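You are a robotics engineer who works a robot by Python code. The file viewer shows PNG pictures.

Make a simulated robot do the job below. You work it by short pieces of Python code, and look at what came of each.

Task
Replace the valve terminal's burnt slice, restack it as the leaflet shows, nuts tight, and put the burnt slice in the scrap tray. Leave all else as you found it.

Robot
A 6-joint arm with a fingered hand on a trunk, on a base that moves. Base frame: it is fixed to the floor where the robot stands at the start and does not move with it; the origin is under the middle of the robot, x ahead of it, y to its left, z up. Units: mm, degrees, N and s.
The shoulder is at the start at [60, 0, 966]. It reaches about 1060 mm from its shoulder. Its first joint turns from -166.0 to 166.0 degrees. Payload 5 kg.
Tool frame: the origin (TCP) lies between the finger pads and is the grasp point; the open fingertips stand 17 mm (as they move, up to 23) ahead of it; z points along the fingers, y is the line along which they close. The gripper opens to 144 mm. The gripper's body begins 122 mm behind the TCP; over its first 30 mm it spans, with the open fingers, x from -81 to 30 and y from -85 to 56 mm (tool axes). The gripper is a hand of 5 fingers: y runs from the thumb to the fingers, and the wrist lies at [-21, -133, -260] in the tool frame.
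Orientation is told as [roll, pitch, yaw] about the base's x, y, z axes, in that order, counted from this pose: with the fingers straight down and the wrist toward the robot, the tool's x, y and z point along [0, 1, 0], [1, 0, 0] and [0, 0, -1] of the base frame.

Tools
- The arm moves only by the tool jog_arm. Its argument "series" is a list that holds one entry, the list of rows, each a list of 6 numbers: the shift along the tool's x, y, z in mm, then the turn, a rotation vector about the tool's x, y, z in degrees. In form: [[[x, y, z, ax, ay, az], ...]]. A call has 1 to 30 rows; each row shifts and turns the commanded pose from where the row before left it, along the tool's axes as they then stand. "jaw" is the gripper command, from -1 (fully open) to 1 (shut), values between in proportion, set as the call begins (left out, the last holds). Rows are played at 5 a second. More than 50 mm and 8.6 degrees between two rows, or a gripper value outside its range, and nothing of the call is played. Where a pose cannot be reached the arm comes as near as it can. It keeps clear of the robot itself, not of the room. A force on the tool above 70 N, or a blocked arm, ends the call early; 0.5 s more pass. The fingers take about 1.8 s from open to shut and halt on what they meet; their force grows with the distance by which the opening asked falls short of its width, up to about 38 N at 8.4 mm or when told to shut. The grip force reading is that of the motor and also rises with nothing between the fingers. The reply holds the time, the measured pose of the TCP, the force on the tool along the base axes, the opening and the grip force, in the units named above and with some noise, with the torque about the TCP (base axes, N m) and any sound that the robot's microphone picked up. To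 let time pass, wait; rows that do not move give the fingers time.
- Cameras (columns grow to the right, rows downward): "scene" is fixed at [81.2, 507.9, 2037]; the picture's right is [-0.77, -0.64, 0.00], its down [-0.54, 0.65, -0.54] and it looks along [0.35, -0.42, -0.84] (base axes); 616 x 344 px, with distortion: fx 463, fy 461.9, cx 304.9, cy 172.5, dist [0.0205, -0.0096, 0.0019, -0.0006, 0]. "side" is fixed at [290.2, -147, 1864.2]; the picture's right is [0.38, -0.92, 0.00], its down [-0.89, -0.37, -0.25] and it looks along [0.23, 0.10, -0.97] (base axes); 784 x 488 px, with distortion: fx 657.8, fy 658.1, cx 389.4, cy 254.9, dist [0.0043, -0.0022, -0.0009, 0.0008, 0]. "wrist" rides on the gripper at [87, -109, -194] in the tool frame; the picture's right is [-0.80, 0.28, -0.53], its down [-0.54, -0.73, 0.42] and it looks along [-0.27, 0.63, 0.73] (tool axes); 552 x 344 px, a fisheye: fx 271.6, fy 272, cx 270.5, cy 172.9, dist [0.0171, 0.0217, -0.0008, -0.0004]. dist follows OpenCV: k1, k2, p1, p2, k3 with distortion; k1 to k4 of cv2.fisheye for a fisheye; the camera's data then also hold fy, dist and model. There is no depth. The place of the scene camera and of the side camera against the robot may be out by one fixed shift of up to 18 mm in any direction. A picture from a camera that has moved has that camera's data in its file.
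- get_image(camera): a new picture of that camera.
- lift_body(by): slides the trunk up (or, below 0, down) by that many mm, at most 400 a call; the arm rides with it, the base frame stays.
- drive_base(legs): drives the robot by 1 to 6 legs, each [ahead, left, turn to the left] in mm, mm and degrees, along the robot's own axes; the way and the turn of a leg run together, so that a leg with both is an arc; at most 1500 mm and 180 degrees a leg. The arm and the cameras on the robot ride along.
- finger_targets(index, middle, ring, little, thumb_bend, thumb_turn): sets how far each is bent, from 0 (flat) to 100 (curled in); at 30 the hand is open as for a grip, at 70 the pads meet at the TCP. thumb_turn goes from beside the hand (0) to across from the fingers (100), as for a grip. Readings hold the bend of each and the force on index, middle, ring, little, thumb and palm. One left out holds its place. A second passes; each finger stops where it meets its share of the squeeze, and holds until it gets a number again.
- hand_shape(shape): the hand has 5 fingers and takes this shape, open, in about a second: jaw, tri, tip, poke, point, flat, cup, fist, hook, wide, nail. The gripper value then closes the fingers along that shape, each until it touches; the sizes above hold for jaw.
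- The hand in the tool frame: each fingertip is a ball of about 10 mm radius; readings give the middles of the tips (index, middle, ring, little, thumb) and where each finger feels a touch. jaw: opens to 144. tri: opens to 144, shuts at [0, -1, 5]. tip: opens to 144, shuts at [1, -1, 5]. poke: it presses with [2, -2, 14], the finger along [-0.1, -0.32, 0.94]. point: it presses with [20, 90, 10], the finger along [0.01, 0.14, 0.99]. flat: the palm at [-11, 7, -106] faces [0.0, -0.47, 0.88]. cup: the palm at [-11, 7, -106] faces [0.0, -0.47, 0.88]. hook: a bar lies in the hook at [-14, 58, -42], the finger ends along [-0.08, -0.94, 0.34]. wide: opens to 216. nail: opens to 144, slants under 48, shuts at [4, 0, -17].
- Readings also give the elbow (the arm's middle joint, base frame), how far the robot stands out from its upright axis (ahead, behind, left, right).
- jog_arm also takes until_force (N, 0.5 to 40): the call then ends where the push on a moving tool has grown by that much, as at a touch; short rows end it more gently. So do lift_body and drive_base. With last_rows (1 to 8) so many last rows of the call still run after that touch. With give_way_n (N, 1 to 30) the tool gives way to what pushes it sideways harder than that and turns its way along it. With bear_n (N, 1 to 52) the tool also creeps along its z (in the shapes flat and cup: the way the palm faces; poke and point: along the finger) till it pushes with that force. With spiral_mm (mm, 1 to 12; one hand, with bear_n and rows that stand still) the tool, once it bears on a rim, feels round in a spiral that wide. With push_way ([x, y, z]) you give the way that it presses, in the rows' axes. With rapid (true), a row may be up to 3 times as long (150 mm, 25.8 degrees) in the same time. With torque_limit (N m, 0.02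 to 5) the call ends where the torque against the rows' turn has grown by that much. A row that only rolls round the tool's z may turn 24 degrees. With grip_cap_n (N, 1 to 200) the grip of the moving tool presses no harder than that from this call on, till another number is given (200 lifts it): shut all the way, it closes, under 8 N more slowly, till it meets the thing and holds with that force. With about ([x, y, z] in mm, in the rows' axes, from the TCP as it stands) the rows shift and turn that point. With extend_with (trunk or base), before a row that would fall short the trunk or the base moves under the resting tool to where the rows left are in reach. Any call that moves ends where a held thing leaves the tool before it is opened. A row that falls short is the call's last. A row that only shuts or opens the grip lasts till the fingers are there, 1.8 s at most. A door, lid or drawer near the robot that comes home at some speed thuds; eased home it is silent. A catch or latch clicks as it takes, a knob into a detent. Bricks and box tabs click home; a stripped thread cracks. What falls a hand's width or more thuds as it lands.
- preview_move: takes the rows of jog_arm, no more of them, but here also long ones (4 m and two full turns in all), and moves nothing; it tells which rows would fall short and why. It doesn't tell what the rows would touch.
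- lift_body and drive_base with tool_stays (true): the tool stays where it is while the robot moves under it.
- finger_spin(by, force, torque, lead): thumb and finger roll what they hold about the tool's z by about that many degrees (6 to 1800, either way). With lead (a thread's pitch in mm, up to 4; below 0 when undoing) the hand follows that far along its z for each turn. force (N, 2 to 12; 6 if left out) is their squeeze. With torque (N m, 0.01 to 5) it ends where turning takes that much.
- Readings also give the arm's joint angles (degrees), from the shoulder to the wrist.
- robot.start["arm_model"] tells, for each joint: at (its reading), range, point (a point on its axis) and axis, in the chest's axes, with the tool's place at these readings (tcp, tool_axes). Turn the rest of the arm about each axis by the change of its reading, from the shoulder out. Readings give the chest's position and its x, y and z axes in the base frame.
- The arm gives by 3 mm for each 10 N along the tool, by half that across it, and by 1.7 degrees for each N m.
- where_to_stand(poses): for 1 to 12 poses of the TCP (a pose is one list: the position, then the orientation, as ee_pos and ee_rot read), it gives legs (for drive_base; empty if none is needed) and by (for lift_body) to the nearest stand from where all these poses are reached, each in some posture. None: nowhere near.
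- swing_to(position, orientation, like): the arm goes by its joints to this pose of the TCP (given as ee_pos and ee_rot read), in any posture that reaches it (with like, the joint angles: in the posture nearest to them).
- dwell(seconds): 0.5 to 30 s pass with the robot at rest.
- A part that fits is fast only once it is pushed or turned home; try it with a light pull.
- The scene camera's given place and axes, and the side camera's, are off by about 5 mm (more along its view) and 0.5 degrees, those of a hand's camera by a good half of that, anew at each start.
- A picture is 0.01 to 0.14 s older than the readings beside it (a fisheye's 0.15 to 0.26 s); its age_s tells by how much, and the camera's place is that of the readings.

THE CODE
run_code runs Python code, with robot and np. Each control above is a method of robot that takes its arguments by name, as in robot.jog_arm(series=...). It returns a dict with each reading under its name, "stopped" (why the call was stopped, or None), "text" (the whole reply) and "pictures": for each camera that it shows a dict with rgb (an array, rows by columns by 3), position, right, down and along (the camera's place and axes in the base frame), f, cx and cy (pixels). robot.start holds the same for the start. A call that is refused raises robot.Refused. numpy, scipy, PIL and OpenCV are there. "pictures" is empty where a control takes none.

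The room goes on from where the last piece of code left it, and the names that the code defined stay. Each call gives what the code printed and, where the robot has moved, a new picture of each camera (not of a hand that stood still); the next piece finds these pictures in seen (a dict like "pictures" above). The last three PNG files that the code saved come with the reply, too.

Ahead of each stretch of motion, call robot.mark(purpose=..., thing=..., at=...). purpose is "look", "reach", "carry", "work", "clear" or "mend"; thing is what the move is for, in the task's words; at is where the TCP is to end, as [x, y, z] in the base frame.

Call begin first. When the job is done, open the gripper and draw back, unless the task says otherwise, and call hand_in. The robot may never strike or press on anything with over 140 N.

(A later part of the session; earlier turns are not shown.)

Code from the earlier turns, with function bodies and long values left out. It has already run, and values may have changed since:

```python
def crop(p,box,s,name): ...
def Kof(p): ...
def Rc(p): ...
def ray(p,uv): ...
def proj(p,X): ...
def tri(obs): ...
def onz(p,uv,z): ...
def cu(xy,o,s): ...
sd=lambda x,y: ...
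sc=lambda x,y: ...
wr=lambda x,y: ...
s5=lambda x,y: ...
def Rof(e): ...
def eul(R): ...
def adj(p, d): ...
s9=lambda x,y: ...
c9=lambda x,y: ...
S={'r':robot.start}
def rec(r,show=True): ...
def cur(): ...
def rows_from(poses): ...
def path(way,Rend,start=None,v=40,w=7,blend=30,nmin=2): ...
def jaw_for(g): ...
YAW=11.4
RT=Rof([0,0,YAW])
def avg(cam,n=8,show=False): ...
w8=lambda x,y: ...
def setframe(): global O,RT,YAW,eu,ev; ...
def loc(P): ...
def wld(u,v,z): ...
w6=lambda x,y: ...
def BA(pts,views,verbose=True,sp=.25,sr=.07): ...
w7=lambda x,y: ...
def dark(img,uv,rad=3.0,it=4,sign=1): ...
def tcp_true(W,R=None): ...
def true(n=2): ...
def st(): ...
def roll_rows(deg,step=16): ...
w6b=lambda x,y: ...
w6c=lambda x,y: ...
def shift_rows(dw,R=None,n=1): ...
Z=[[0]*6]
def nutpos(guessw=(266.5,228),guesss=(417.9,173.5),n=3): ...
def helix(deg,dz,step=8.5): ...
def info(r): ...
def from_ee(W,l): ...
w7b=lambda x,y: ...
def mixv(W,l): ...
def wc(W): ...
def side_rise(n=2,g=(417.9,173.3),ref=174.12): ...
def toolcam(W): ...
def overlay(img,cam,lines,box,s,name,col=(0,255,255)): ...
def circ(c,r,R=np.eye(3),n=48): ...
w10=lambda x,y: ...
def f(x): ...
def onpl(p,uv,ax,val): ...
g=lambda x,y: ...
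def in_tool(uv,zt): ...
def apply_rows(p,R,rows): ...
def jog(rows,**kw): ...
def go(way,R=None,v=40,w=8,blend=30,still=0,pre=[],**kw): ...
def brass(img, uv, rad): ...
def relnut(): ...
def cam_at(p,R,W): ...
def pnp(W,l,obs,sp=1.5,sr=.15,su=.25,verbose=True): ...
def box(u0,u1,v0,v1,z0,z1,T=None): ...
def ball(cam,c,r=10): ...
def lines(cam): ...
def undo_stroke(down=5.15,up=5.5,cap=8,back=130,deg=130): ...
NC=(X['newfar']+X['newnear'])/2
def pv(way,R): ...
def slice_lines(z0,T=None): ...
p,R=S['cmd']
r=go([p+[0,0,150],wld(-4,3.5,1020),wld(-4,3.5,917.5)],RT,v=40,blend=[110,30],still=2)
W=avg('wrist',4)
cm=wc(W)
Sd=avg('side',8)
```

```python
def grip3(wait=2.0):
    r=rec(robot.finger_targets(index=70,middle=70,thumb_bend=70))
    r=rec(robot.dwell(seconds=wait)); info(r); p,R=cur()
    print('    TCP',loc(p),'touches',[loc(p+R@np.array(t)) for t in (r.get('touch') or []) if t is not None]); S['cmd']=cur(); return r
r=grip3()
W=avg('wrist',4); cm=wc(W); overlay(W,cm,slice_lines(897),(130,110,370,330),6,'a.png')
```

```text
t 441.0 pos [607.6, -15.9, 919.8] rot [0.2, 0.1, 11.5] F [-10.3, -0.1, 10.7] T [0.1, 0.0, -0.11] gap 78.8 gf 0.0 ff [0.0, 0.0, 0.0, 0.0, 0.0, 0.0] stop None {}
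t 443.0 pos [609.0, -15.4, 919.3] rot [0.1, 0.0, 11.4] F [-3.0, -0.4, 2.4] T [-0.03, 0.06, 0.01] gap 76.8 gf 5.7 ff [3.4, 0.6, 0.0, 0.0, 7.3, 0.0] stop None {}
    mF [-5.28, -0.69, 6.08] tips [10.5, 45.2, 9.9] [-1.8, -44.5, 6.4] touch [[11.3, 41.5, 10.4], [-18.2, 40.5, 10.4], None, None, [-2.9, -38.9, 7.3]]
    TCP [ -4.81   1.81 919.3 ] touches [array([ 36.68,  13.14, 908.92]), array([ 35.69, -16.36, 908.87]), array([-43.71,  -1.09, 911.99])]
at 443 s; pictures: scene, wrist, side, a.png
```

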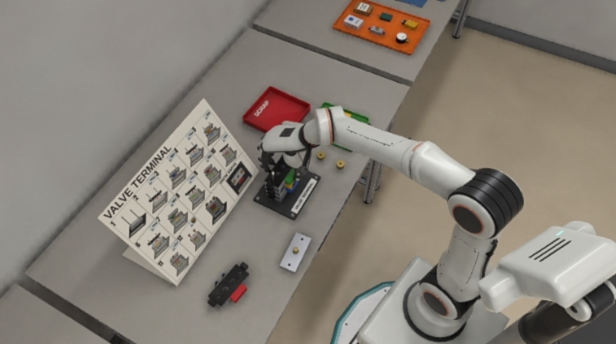

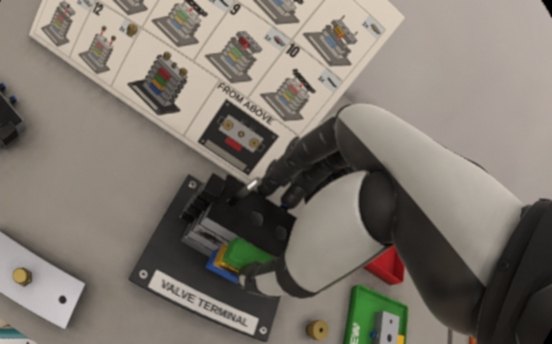

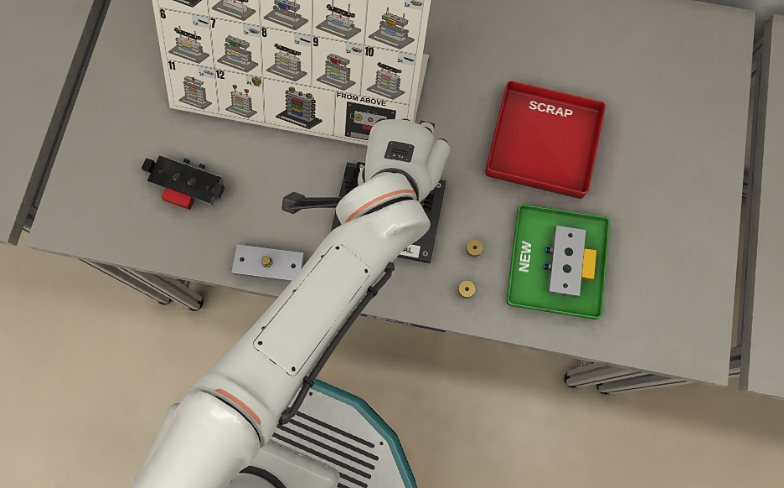

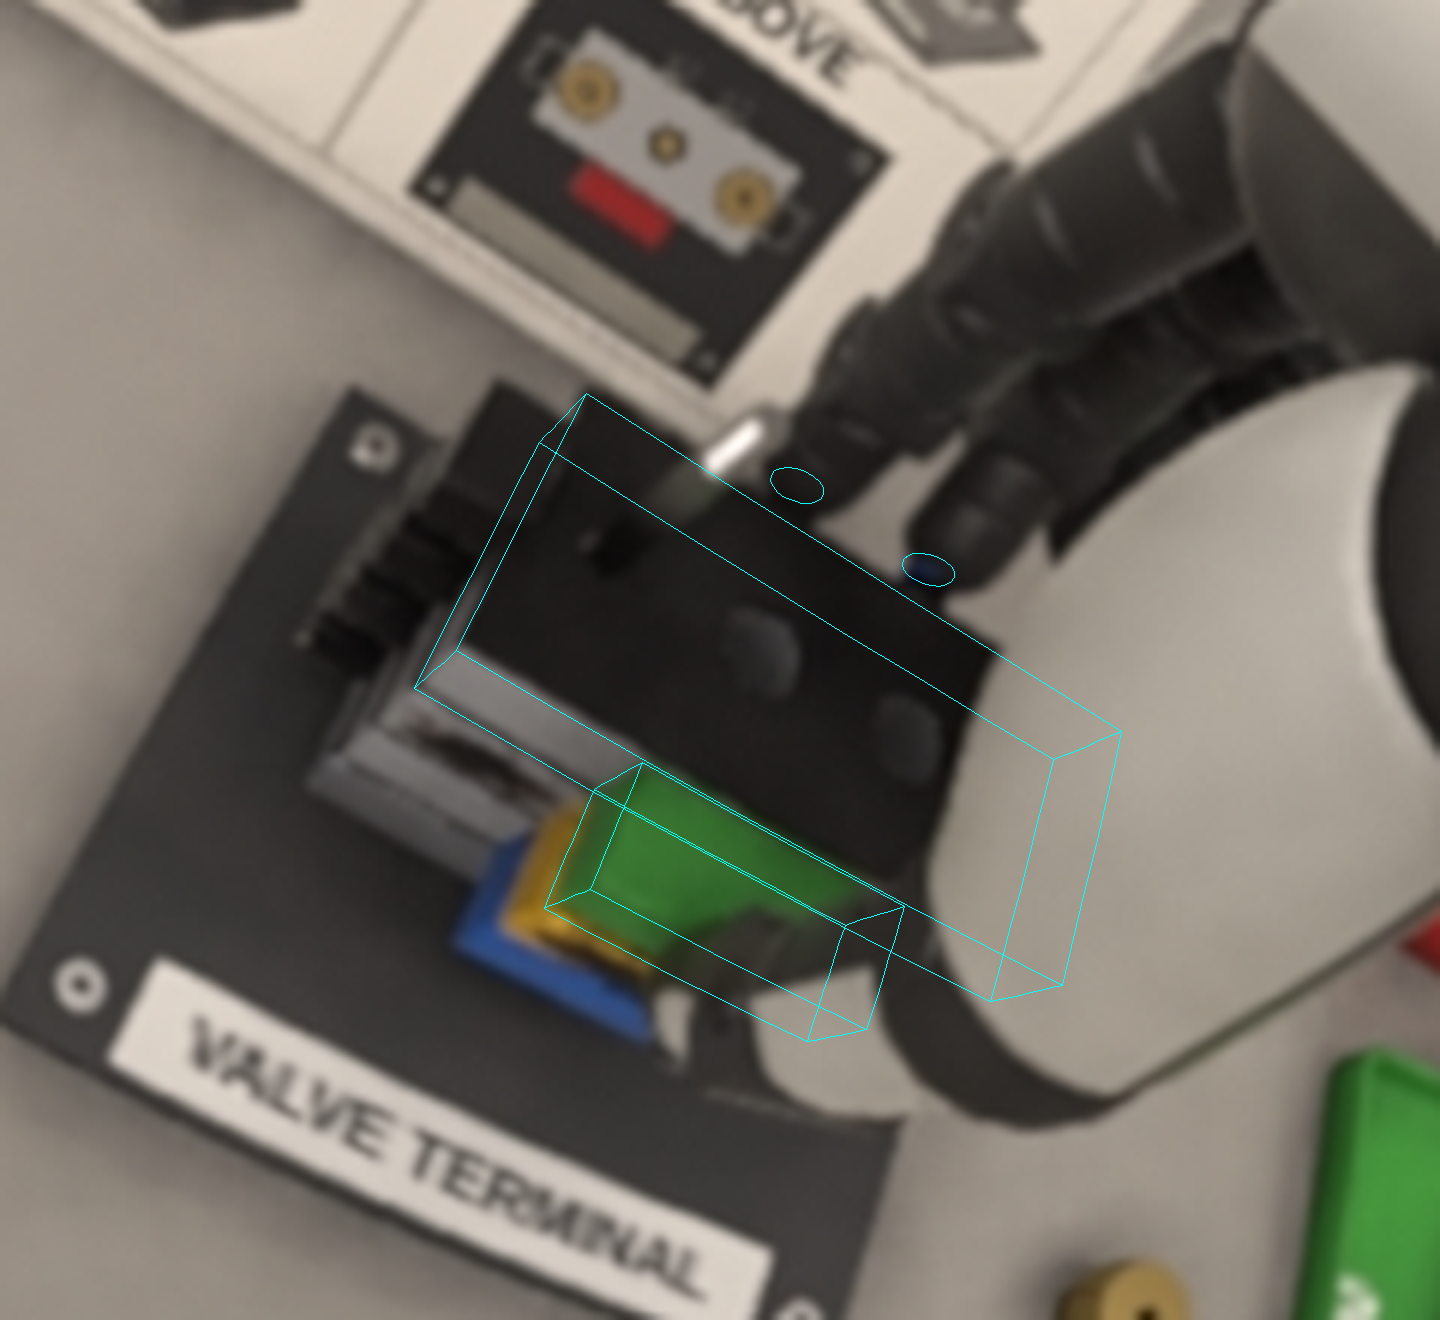

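```python
r=rec(robot.dwell(seconds=1.2)); info(r); S['cmd']=cur(); z0=r['ee_pos'][2]
if min(r['finger forces'][:2])>2:
    robot.mark(purpose='carry',thing='green slice with its gasket',at=wld(-30,188,843).round().tolist())
    r=jog([[0,0,-2,0,0,0],[0,0,-3,0,0,0]]+[[0,0,-5,0,0,0]]*15+[[0,0,-3,0,0,0]]+Z*2,until_force=14); info(r); print(loc(r['ee_pos']))
    W=avg('wrist',5); WG=W; LG=r; cm=wc(W); h=r['ee_pos'][2]-z0; print(z0,h)
    overlay(W,cm,slice_lines(897+h),(130,110,370,330),6,'a.png')
```

```text
t 444.2 pos [609.0, -15.7, 918.7] rot [0.1, 0.0, 11.4] F [-2.5, -1.0, 3.2] T [0.01, -0.02, -0.04] gap 76.3 gf 6.7 ff [4.4, 1.1, 0.1, 0.0, 8.3, 0.0] stop None {}
    mF [-2.65, -0.45, 3.54] tips [13.1, 46.1, 10.6] [-1.8, -44.5, 6.4] touch [[13.0, 41.6, 11.1], [-17.8, 41.7, 10.3], None, None, [-2.4, -39.1, 6.9]]
at 444 s; pictures: scene, wrist, side
```

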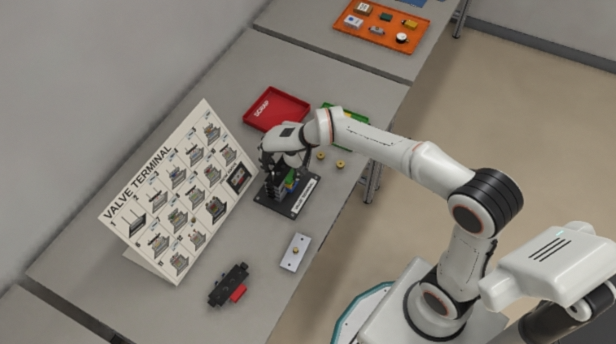

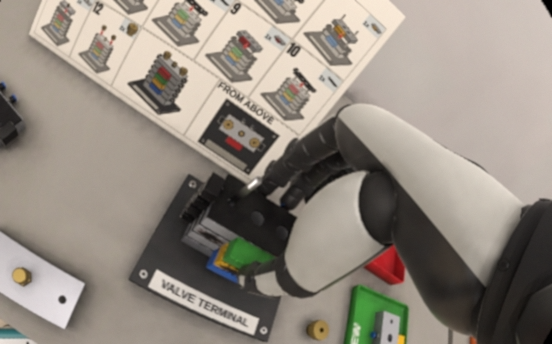

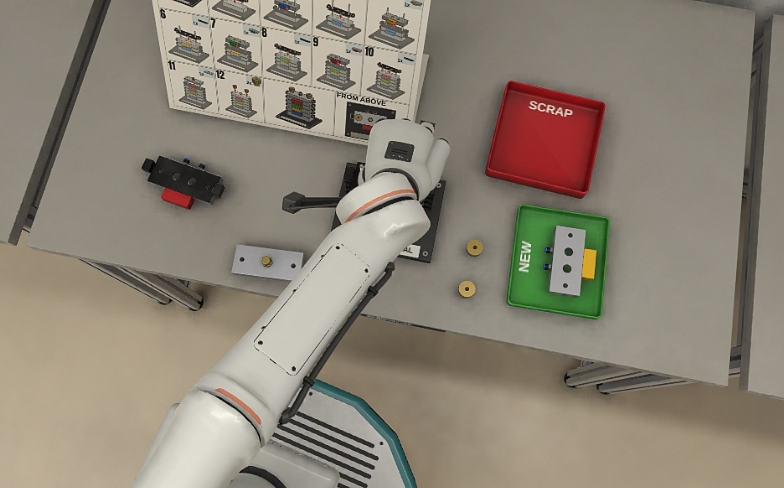

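```python
robot.mark(purpose='carry',thing='green slice with its gasket',at=wld(-30,188,843).round().tolist())
r=jog([[0,0,-2,0,0,0],[0,0,-3,0,0,0]]+[[0,0,-5,0,0,0]]*15+[[0,0,-3,0,0,0]]+Z*2,until_force=14); info(r); print(loc(r['ee_pos']))
W=avg('wrist',5); WG=W; LG=r; cm=wc(W); h=r['ee_pos'][2]-z0; print(z0,h)
overlay(W,cm,slice_lines(897+h),(130,110,370,330),6,'a.png')
```

```text
t 448.4 pos [609.7, -15.8, 998.7] rot [0.2, 0.0, 11.5] F [-0.4, 0.4, -1.7] T [0.0, 0.0, 0.02] gap 76.3 gf 8.1 ff [5.4, 2.4, 0.0, 0.1, 7.8, 0.0] stop None {}
    mF [-0.32, -0.08, -1.4] tips [13.1, 46.1, 10.6] [-3.3, -44.2, 6.2] touch [[12.5, 42.1, 10.6], [-17.8, 42.4, 12.1], None, None, [-3.2, -38.2, 6.9]]
[ -4.21   1.28 998.7 ]
918.7 80.0
at 448 s; pictures: scene, wrist, side, a.png
```

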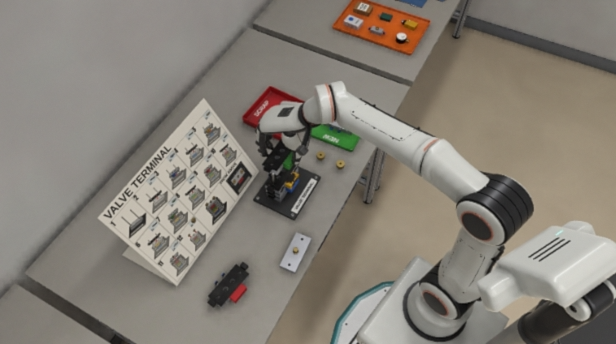

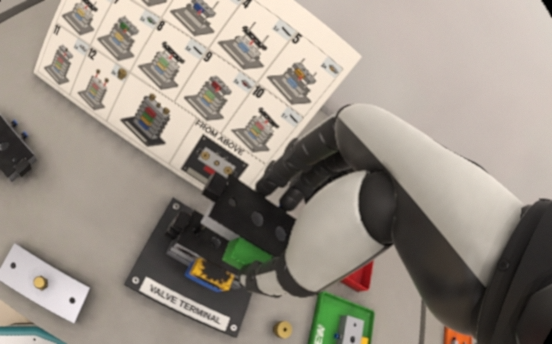

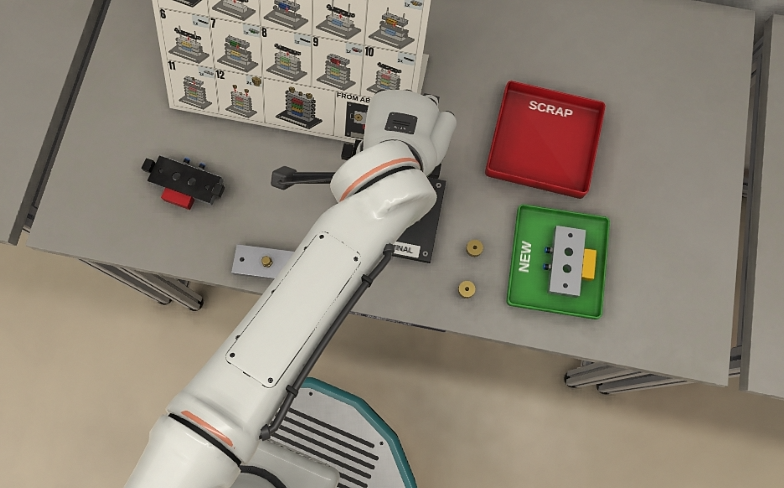

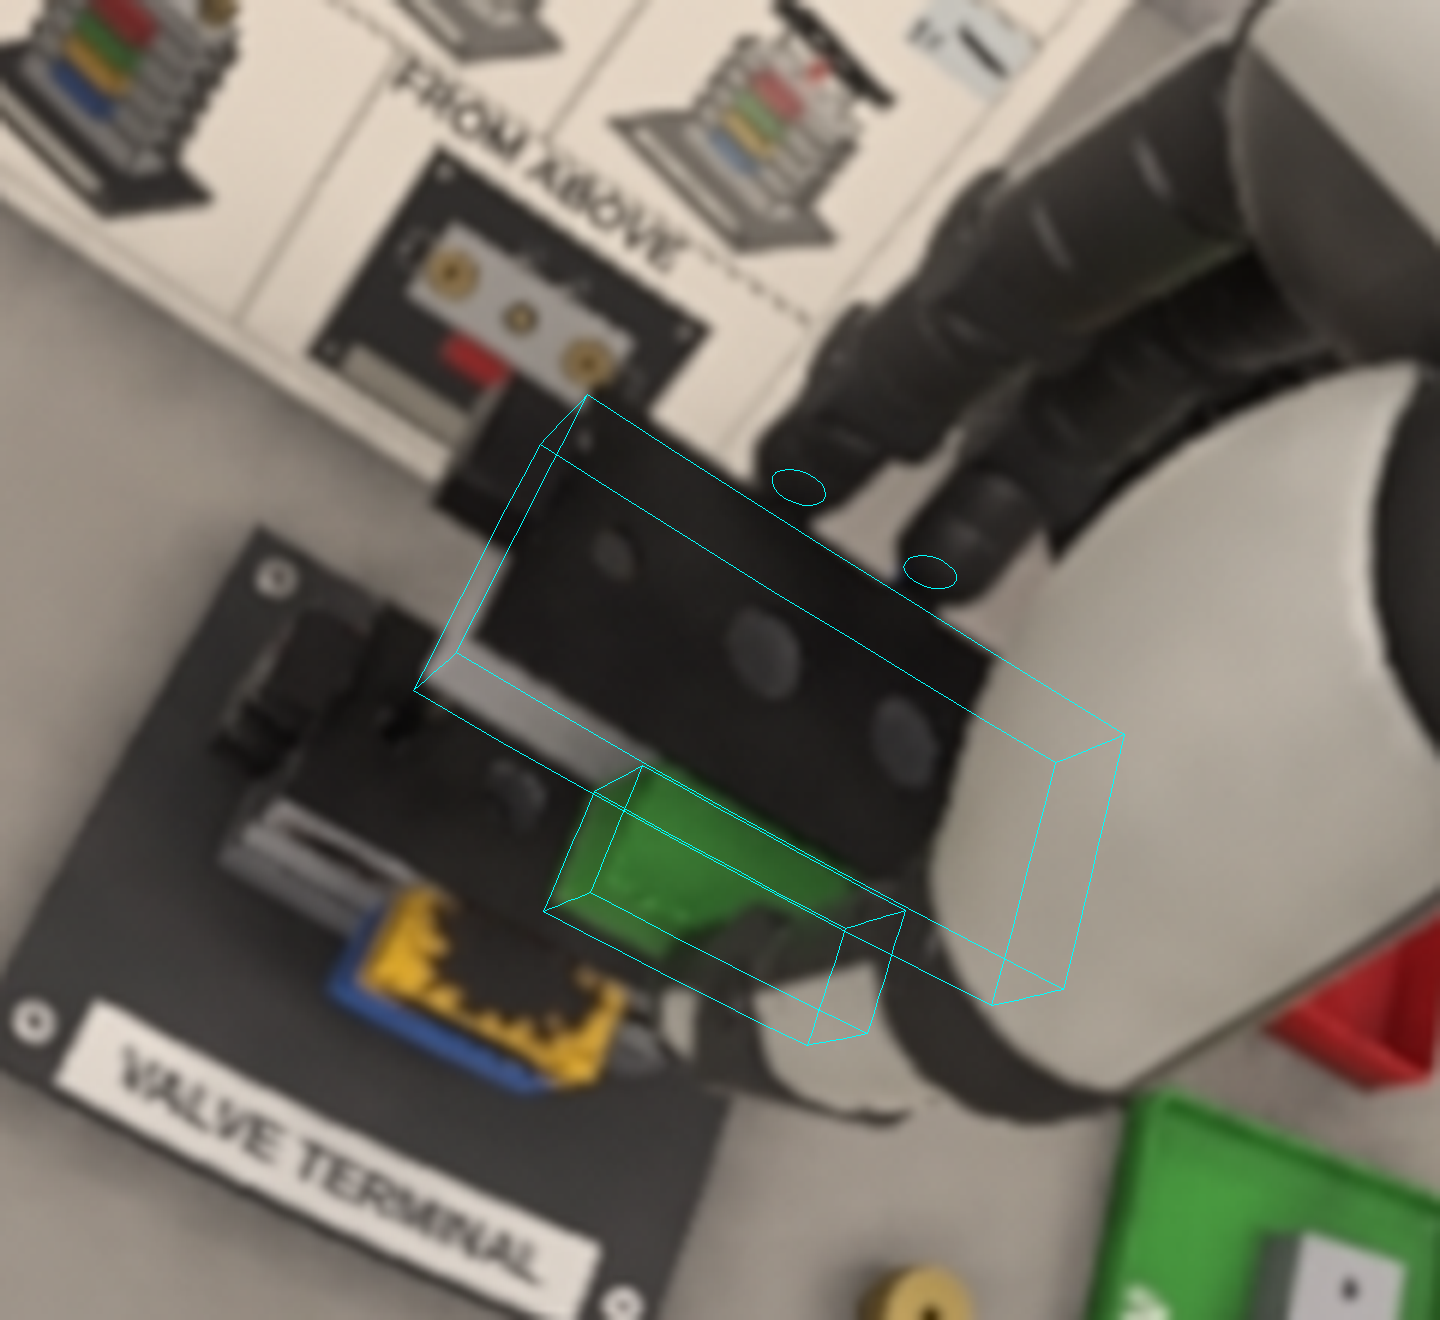

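```python
S['cmd']=cur()
r=go([wld(-26,183,1003),wld(-28,186,856)],RT,v=28,blend=60)
r=jog([[0,0,2,0,0,0]]*10,until_force=6.0); info(r); print(loc(r['ee_pos']))
Wa=avg('wrist',2)
robot.mark(purpose='clear',thing='green slice',at=wld(-28,186,900).round().tolist())
r=rec(robot.finger_targets(index=40,middle=40,thumb_bend=42)); print(r['fingertips'],r['bend'])
r=rec(robot.dwell(seconds=0.5)); print(r['fingertips'],r['bend'])
W=avg('wrist',4); crop(Wa,(170,150,330,310),6,'a.png'); crop(W,(170,150,330,310),6,'b.png')
```

```text
t 451.6 pos [550.6, 161.8, 856.4] rot [0.2, 0.1, 11.5] F [-0.3, -0.6, -1.4] T [0.03, -0.02, 0.02] gap 76.3 gf 7.5 ff [5.3, 2.4, 0.0, 0.0, 7.9, 0.1] stop None {}
t 453.9 pos [550.7, 161.0, 843.2] rot [-0.1, -0.3, 11.5] F [0.2, 0.2, 0.3] T [-0.04, -0.07, -0.01] gap 76.3 gf 7.6 ff [5.5, 2.5, 0.0, 0.1, 7.6, 0.1] stop stopped in row 9: the force on the tool changed by as much as was asked; the commanded pose now lies on the row's line, as far along as the tool got {}
    mF None tips [13.1, 46.1, 10.6] [-3.6, -43.1, 6.9] touch [[12.8, 41.5, 10.4], [-17.2, 44.1, 14.8], None, None, [-3.4, -37.6, 6.7]]
[-27.16 186.25 843.2 ]
t 455.2 pos [550.2, 161.0, 843.0] rot [0.0, -0.2, 11.5] F [-0.1, -0.2, -0.3] T [-0.01, 0.03, 0.01] gap 108.4 gf 0.1 ff [0.1, 0.1, 0.0, 0.0, 0.0, 0.0] stop None {}
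[[8.1, 60.5, 8.2], [-15.8, 60.3, 7.8], [-39.1, 59.6, 0.3], [-59.7, 60.0, -18.3], [-5.9, -62.0, 2.5]] [41.0, 41.0, 43.0, 44.0, 43.0, 100.0]
t 455.7 pos [550.2, 161.0, 843.0] rot [0.0, -0.2, 11.6] F [0.1, 0.0, 0.2] T [0.03, 0.0, 0.0] gap 112.7 gf 0.1 ff [0.1, 0.0, 0.1, 0.0, 0.0, 0.1] stop None {}
[[9.1, 65.0, 6.4], [-15.2, 64.3, 6.2], [-39.1, 59.6, 0.3], [-59.7, 60.0, -18.3], [-5.9, -62.0, 2.5]] [39.0, 40.0, 43.0, 44.0, 43.0, 100.0]
at 456 s; pictures: scene, wrist, side, a.png, b.png
```

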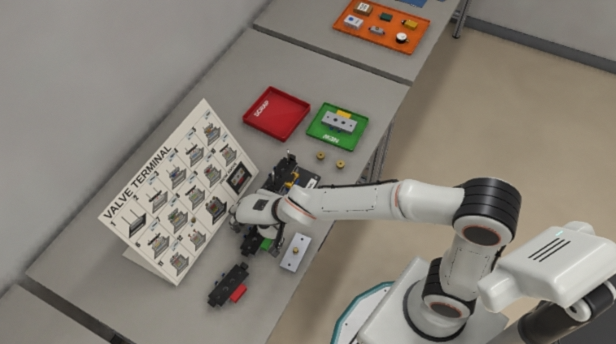

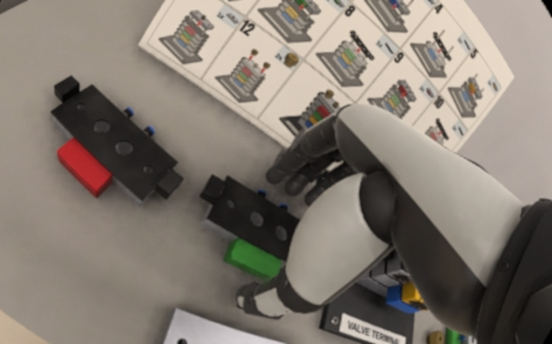

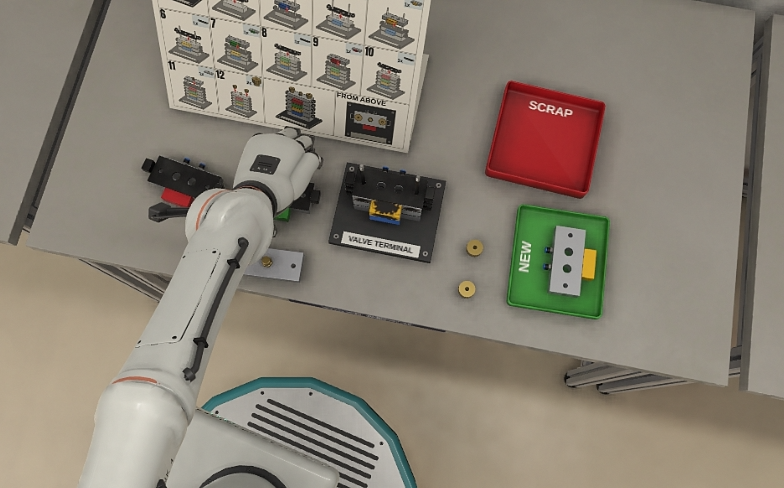

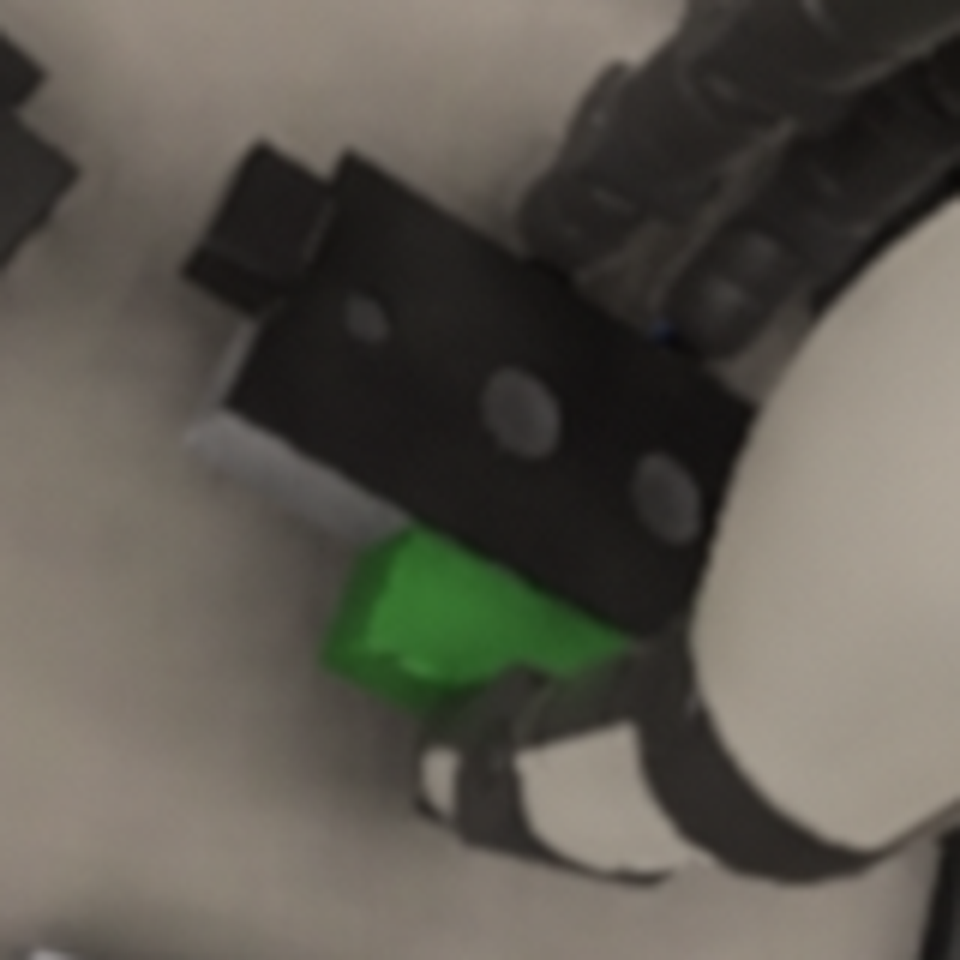

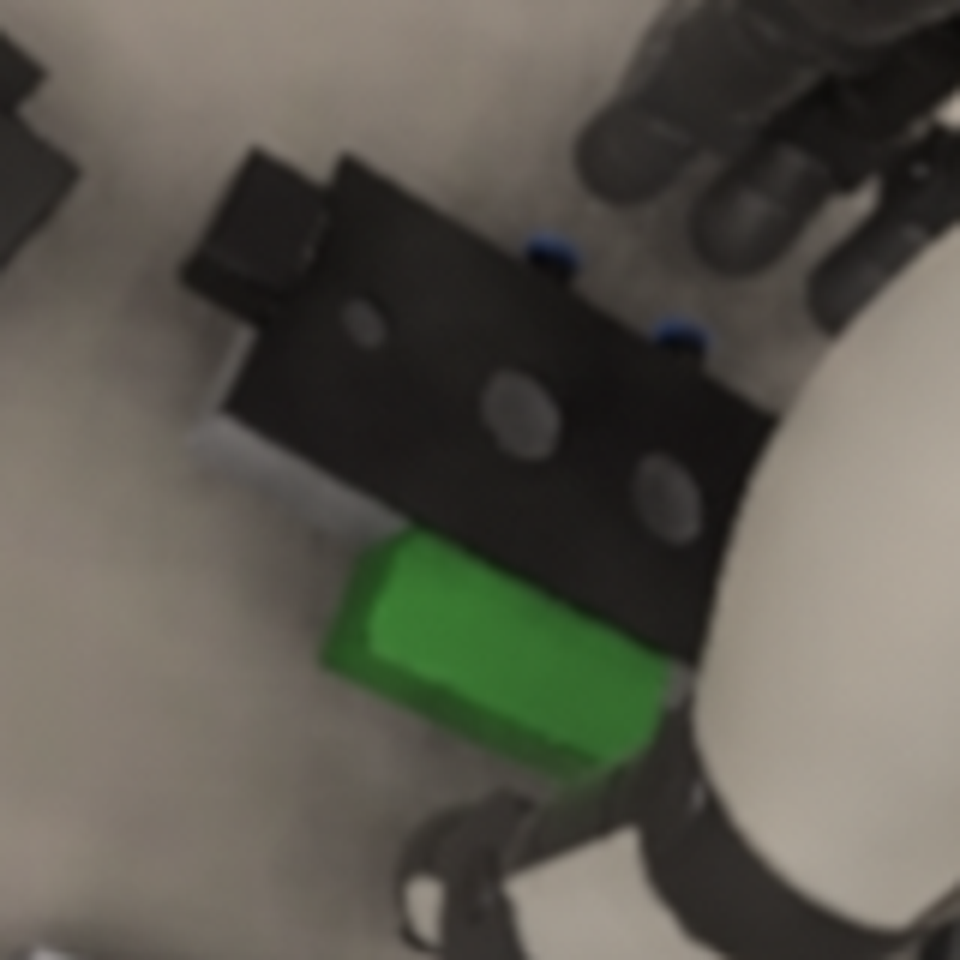

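```python
WGP=W; LGP=r
RG=Rof([0,0,YAW-93.2])
gp=wld(0,0,0)-RG@np.array([4.5,0,0])
robot.mark(purpose='reach',thing='gasket on the burnt slice',at=(gp+[0,0,906]).round().tolist())
S['cmd']=cur(); p,R=S['cmd']
r=go([p+[0,0,50]],v=25,pre=[]) if False else None
rows=path([p+[0,0,40]],R,start=(p,R),v=25,nmin=2)
p1,R1=apply_rows(p,R,rows)
rows+=path([p+[0,0,165],gp+[0,0,1005]],RG,start=(p1,R1),v=36,w=8.2,blend=90)[0:]
r=jog(rows)
r=rec(robot.hand_shape(shape='wide')); print(r['fingertips'],r['joint angles'])
r=go(gp+[0,0,965],RG,v=14,jaw=1-2*160/216,grip_cap_n=6,still=3); print(r['fingertips'],loc(r['ee_pos']))
W=avg('wrist',5); cm=wc(W)
def gasket_lines(z0,T=None):
    return box(-23.7,23.7,-55,55,z0,z0+2,T)+box(-10,10,56.5,69.5,z0,z0+11.5,T)+box(-10,10,-69.5,-56.5,z0,z0+11.5,T)
overlay(W,cm,gasket_lines(895)+[np.array([wld(0,s*42,897),wld(0,s*42,966.5)]) for s in (1,-1)],(100,100,380,344),5,'a.png')
```

```text
t 459.5 pos [608.9, -17.1, 1005.6] rot [0.0, 0.3, -82.2] F [-0.1, 0.6, 0.3] T [0.0, -0.02, 0.03] gap 112.8 gf 0.0 ff [0.0, 0.0, 0.1, 0.0, 0.0, 0.0] stop None {}
t 460.4 pos [608.8, -16.8, 1005.8] rot [-0.1, 0.1, -81.9] F [1.1, 0.6, 0.2] T [-0.01, -0.01, 0.02] gap 215.2 gf 0.1 ff [0.0, 0.0, 0.1, 0.0, 0.1, 0.0] stop None {}
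[[9.2, 116.9, -24.7], [-16.9, 117.6, -22.9], [-38.7, 113.6, -24.1], [-64.1, 108.6, -51.7], [-0.4, -119.0, -20.9]] [-12.4, 11.7, 0.0, 89.1, -68.3, 101.1, 68.7]
t 462.3 pos [610.8, -17.9, 966.1] rot [-0.1, 0.2, -82.0] F [1.6, 0.6, -0.4] T [-0.01, 0.01, 0.01] gap 160.9 gf 0.1 ff [0.1, 0.0, 0.0, 0.0, 0.0, 0.1] stop None {}
[[8.1, 88.6, 0.2], [-14.6, 89.7, 1.3], [-38.6, 91.4, -4.0], [-60.9, 88.4, -31.9], [0.0, -90.3, -2.0]] [ -3.54  -1.   966.1 ]
at 462 s; pictures: scene, wrist, side, a.png
```

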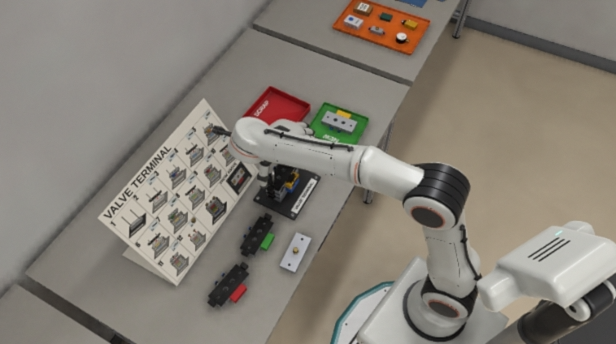

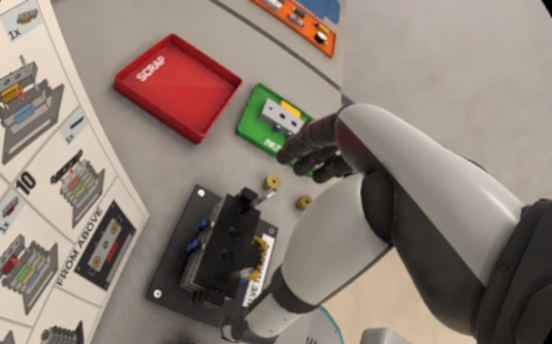

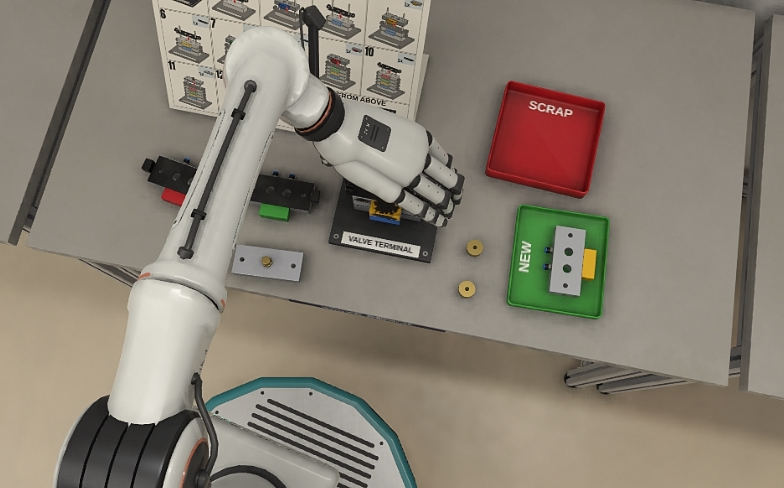

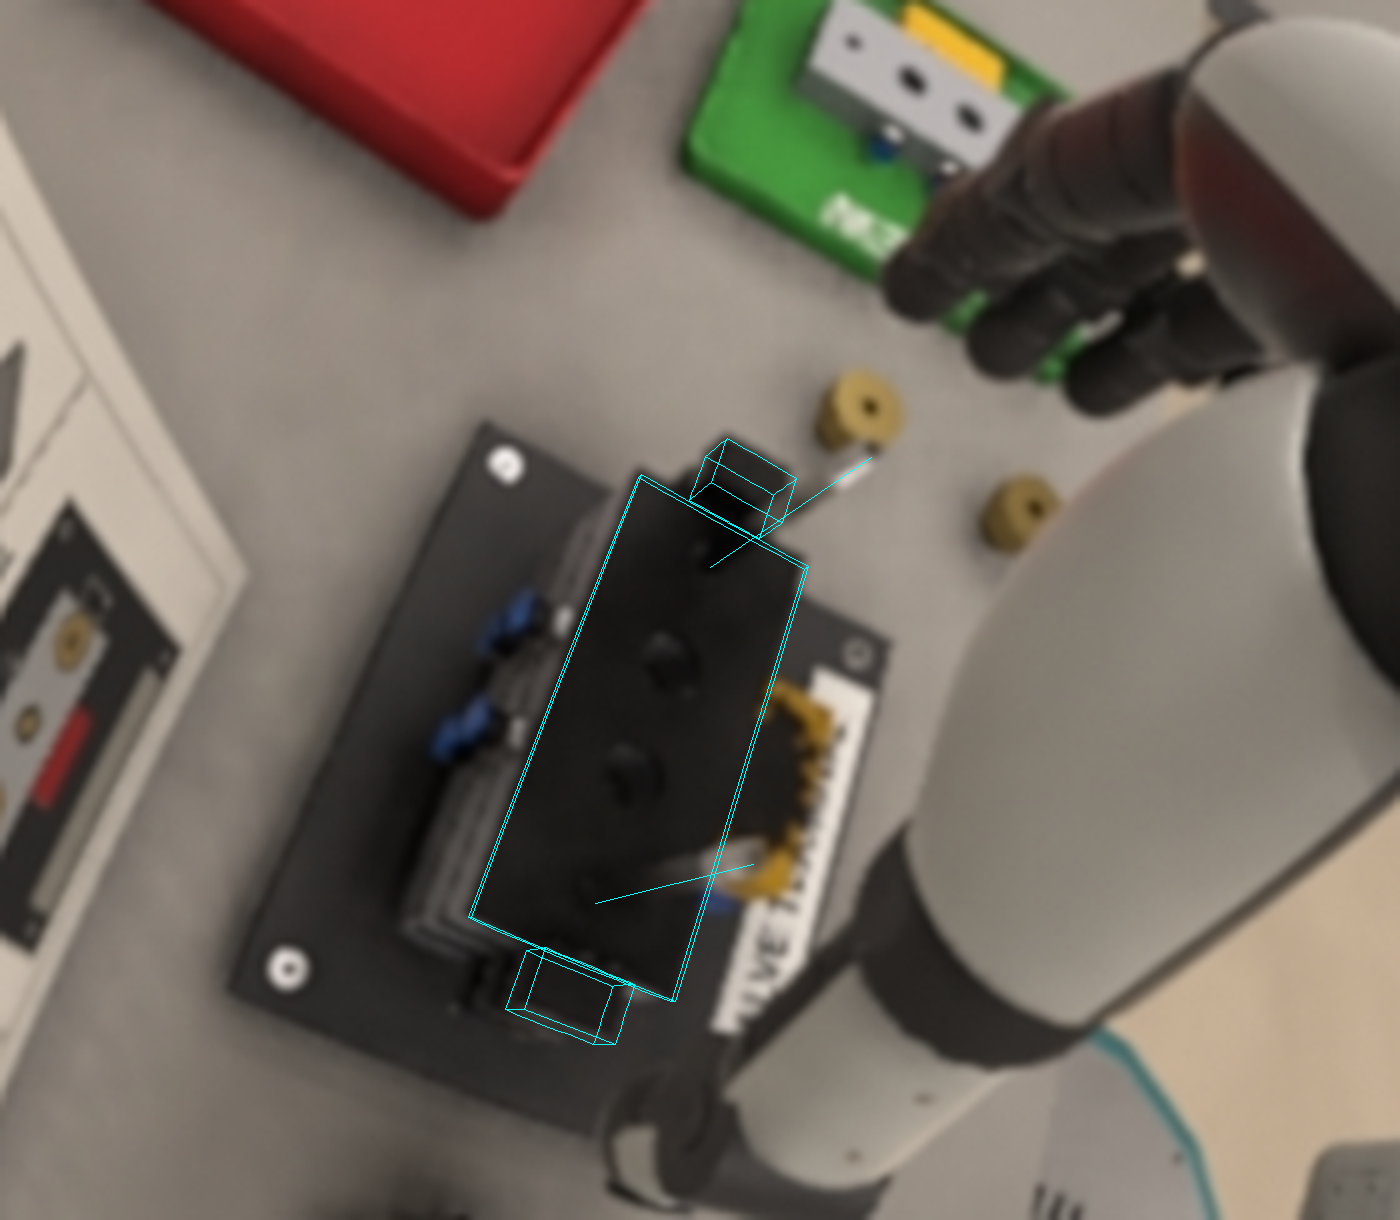

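```python
r=go(gp+[0,0,905],RG,v=5,until_force=5,still=1); print(r['fingertips'],loc(r['ee_pos']))
W=avg('wrist',3); cm=wc(W); overlay(W,cm,gasket_lines(895),(100,100,380,344),5,'a.png')
if not r['stopped']:
    r=jog(Z*4,jaw=1-2*132/216); info(r); print(r['fingertips'])
    p,R=cur(); print('touches',[loc(p+R@np.array(t)) for t in (r.get('touch') or []) if t is not None])
    W=avg('wrist',3); cm=wc(W); overlay(W,cm,gasket_lines(895),(100,100,380,344),5,'b.png')
```

```text
t 465.7 pos [609.2, -15.2, 906.8] rot [-0.1, 0.2, -82.0] F [0.3, -0.1, -0.1] T [0.01, 0.01, 0.0] gap 159.2 gf 0.0 ff [0.1, 0.1, 0.1, 0.0, 0.0, 0.0] stop None {}
[[9.0, 90.1, -0.1], [-14.6, 89.7, 1.3], [-38.6, 91.4, -4.0], [-60.9, 88.4, -31.9], [-0.5, -91.3, -1.5]] [ -4.58   1.97 906.8 ]
t 467.2 pos [610.1, -16.1, 907.2] rot [-0.1, 0.3, -81.9] F [-0.4, 0.4, 3.0] T [-0.01, 0.0, -0.02] gap 136.8 gf 6.1 ff [4.9, 0.0, 0.0, 0.0, 5.1, 0.1] stop None {}
    mF [-0.12, 0.25, 1.16] tips [9.2, 79.8, 4.5] [-0.5, -80.5, 4.3] touch [[9.0, 70.3, -0.3], None, None, None, [1.3, -68.8, 0.4]]
[[9.2, 79.8, 4.5], [-14.1, 77.1, 6.0], [-38.6, 73.2, 0.3], [-61.8, 71.1, -21.6], [-0.5, -80.5, 4.3]]
touches [array([  1.09, -69.79, 907.12]), array([  1.36,  69.52, 907.16])]
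at 467 s; pictures: scene, wrist, side, a.png, b.png
```

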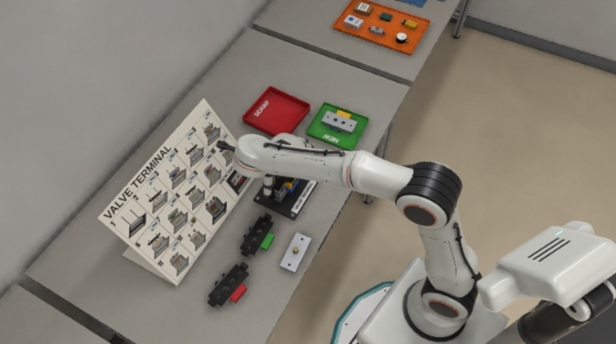

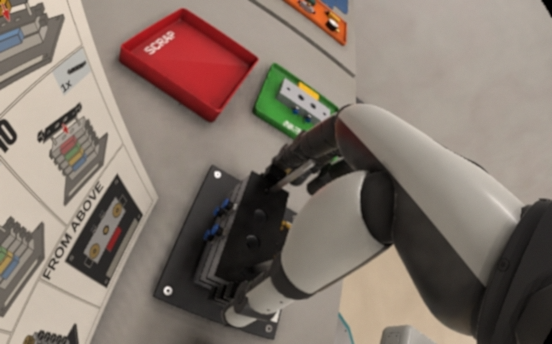

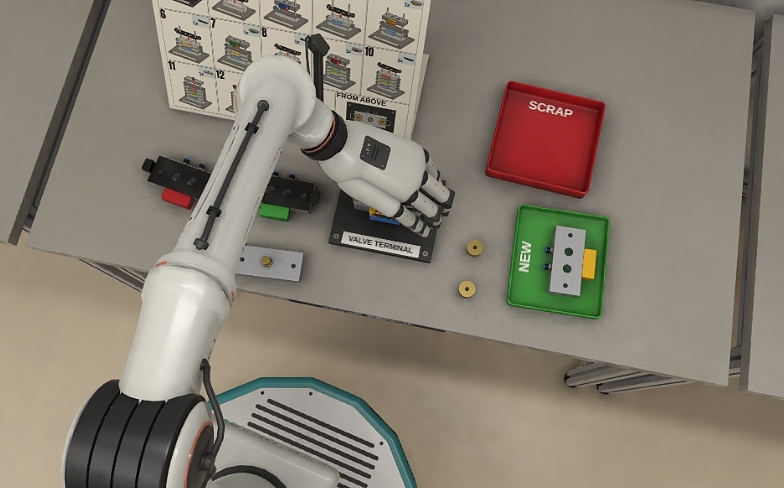

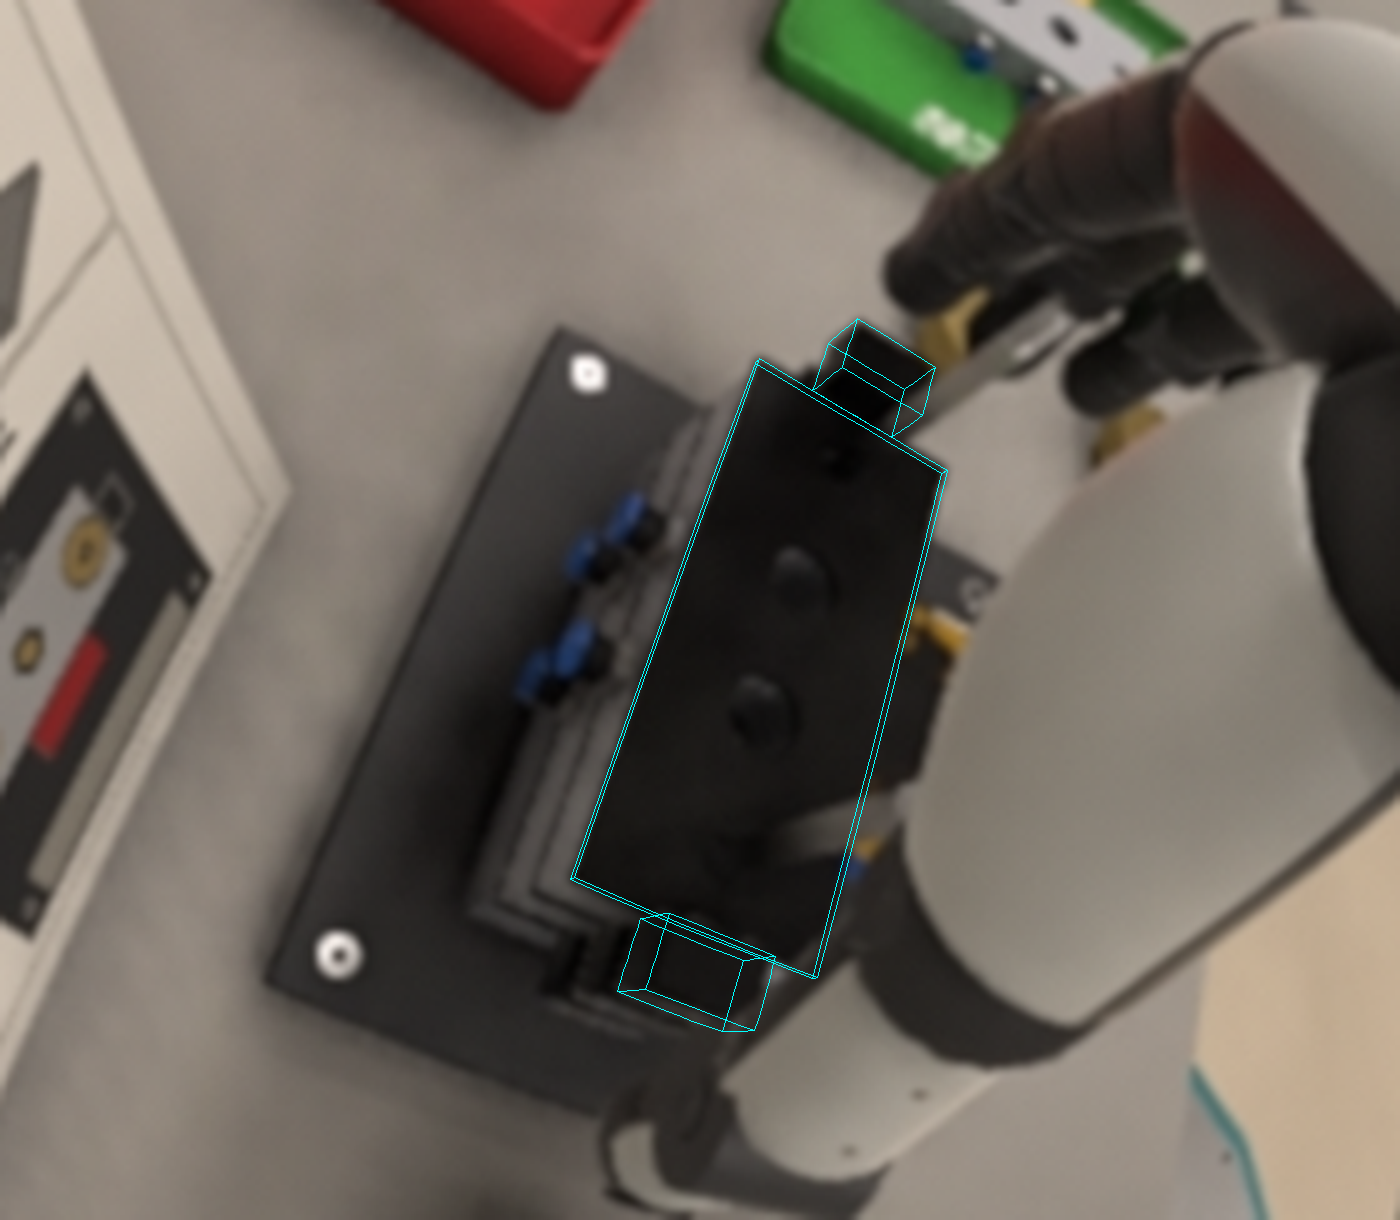

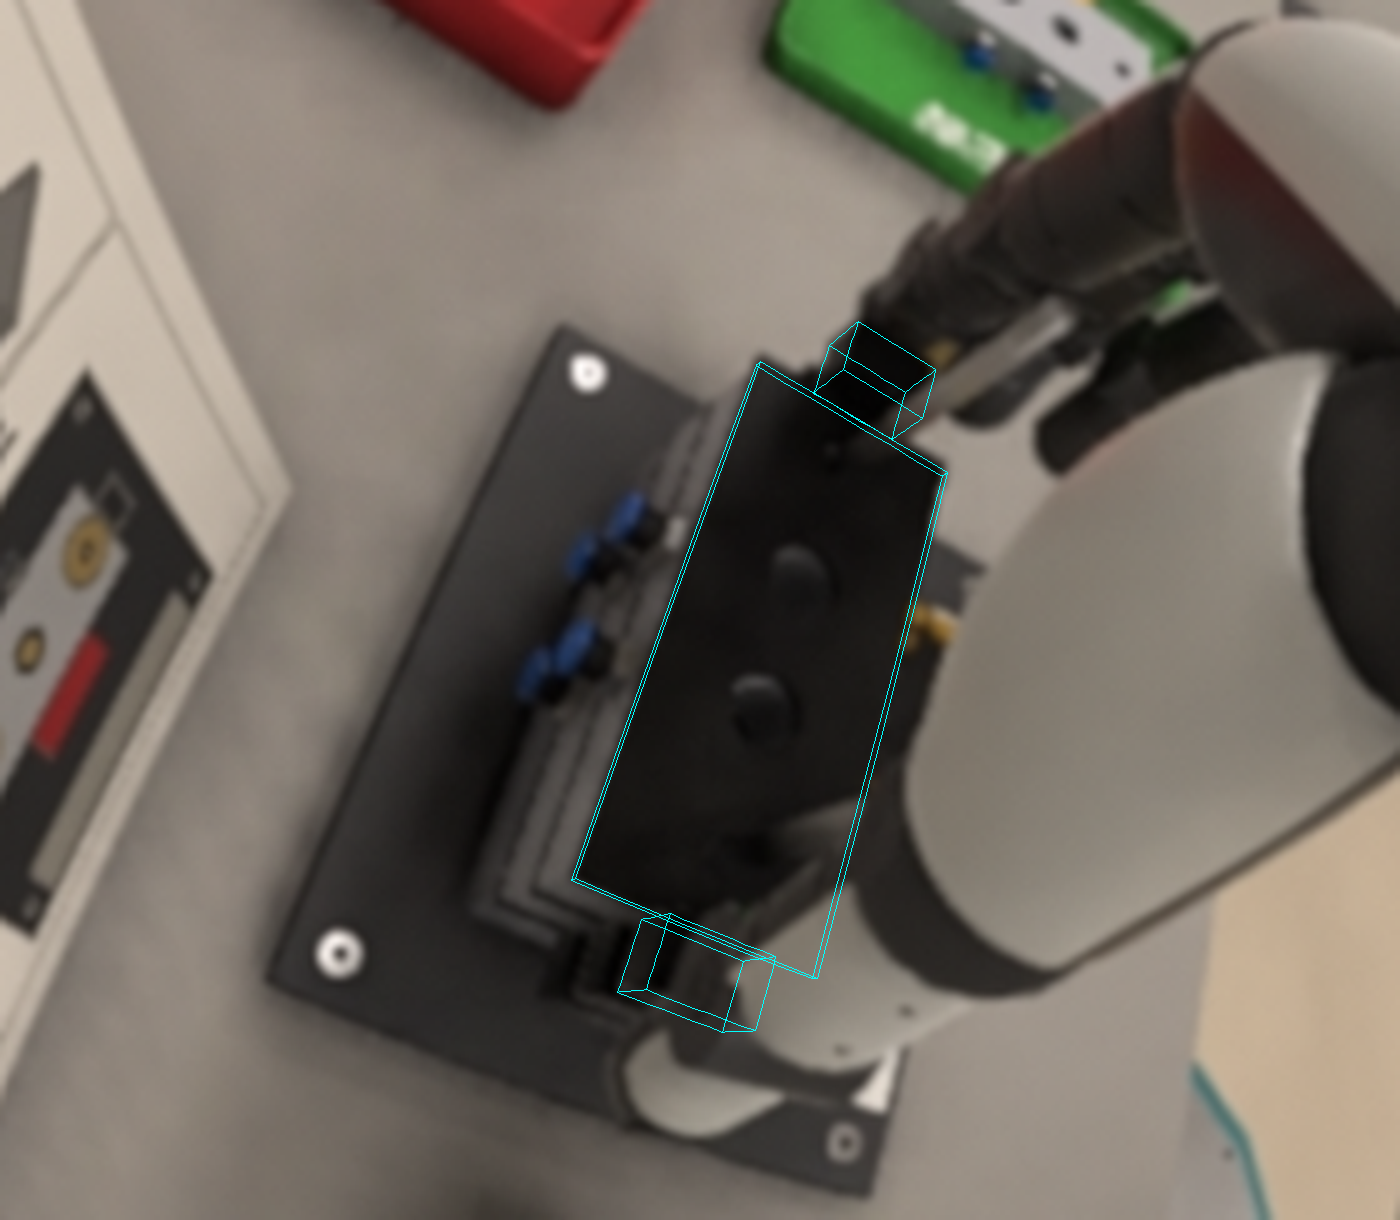

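```python
robot.mark(purpose='carry',thing='gasket onto the new slice',at=(NC+[0,0,12]).round().tolist())
S['cmd']=cur(); z0=r['ee_pos'][2]
r=jog([[0,0,-2,0,0,0],[0,0,-3,0,0,0]]+[[0,0,-5,0,0,0]]*15+[[0,0,-3,0,0,0]]+Z*2,until_force=5); info(r); print(loc(r['ee_pos']))
W=avg('wrist',6); cm=wc(W); h=r['ee_pos'][2]-z0; print(h)
overlay(W,cm,gasket_lines(895+h),(140,130,360,344),6,'a.png'); WK=W; LK=r
```

```text
t 471.4 pos [610.8, -16.2, 990.5] rot [-0.1, 0.2, -81.9] F [0.8, 0.7, -0.2] T [0.07, -0.01, 0.01] gap 136.6 gf 5.8 ff [4.7, 0.0, 0.0, 0.0, 4.7, 0.0] stop None {}
    mF [-0.05, 0.11, -0.1] tips [7.5, 80.0, 5.2] [-0.5, -80.5, 4.3] touch [[8.2, 69.5, 0.7], None, None, None, [1.2, -70.0, 1.4]]
[ -3.21   0.67 990.5 ]
83.29999999999995
at 471 s; pictures: scene, wrist, side, a.png
```

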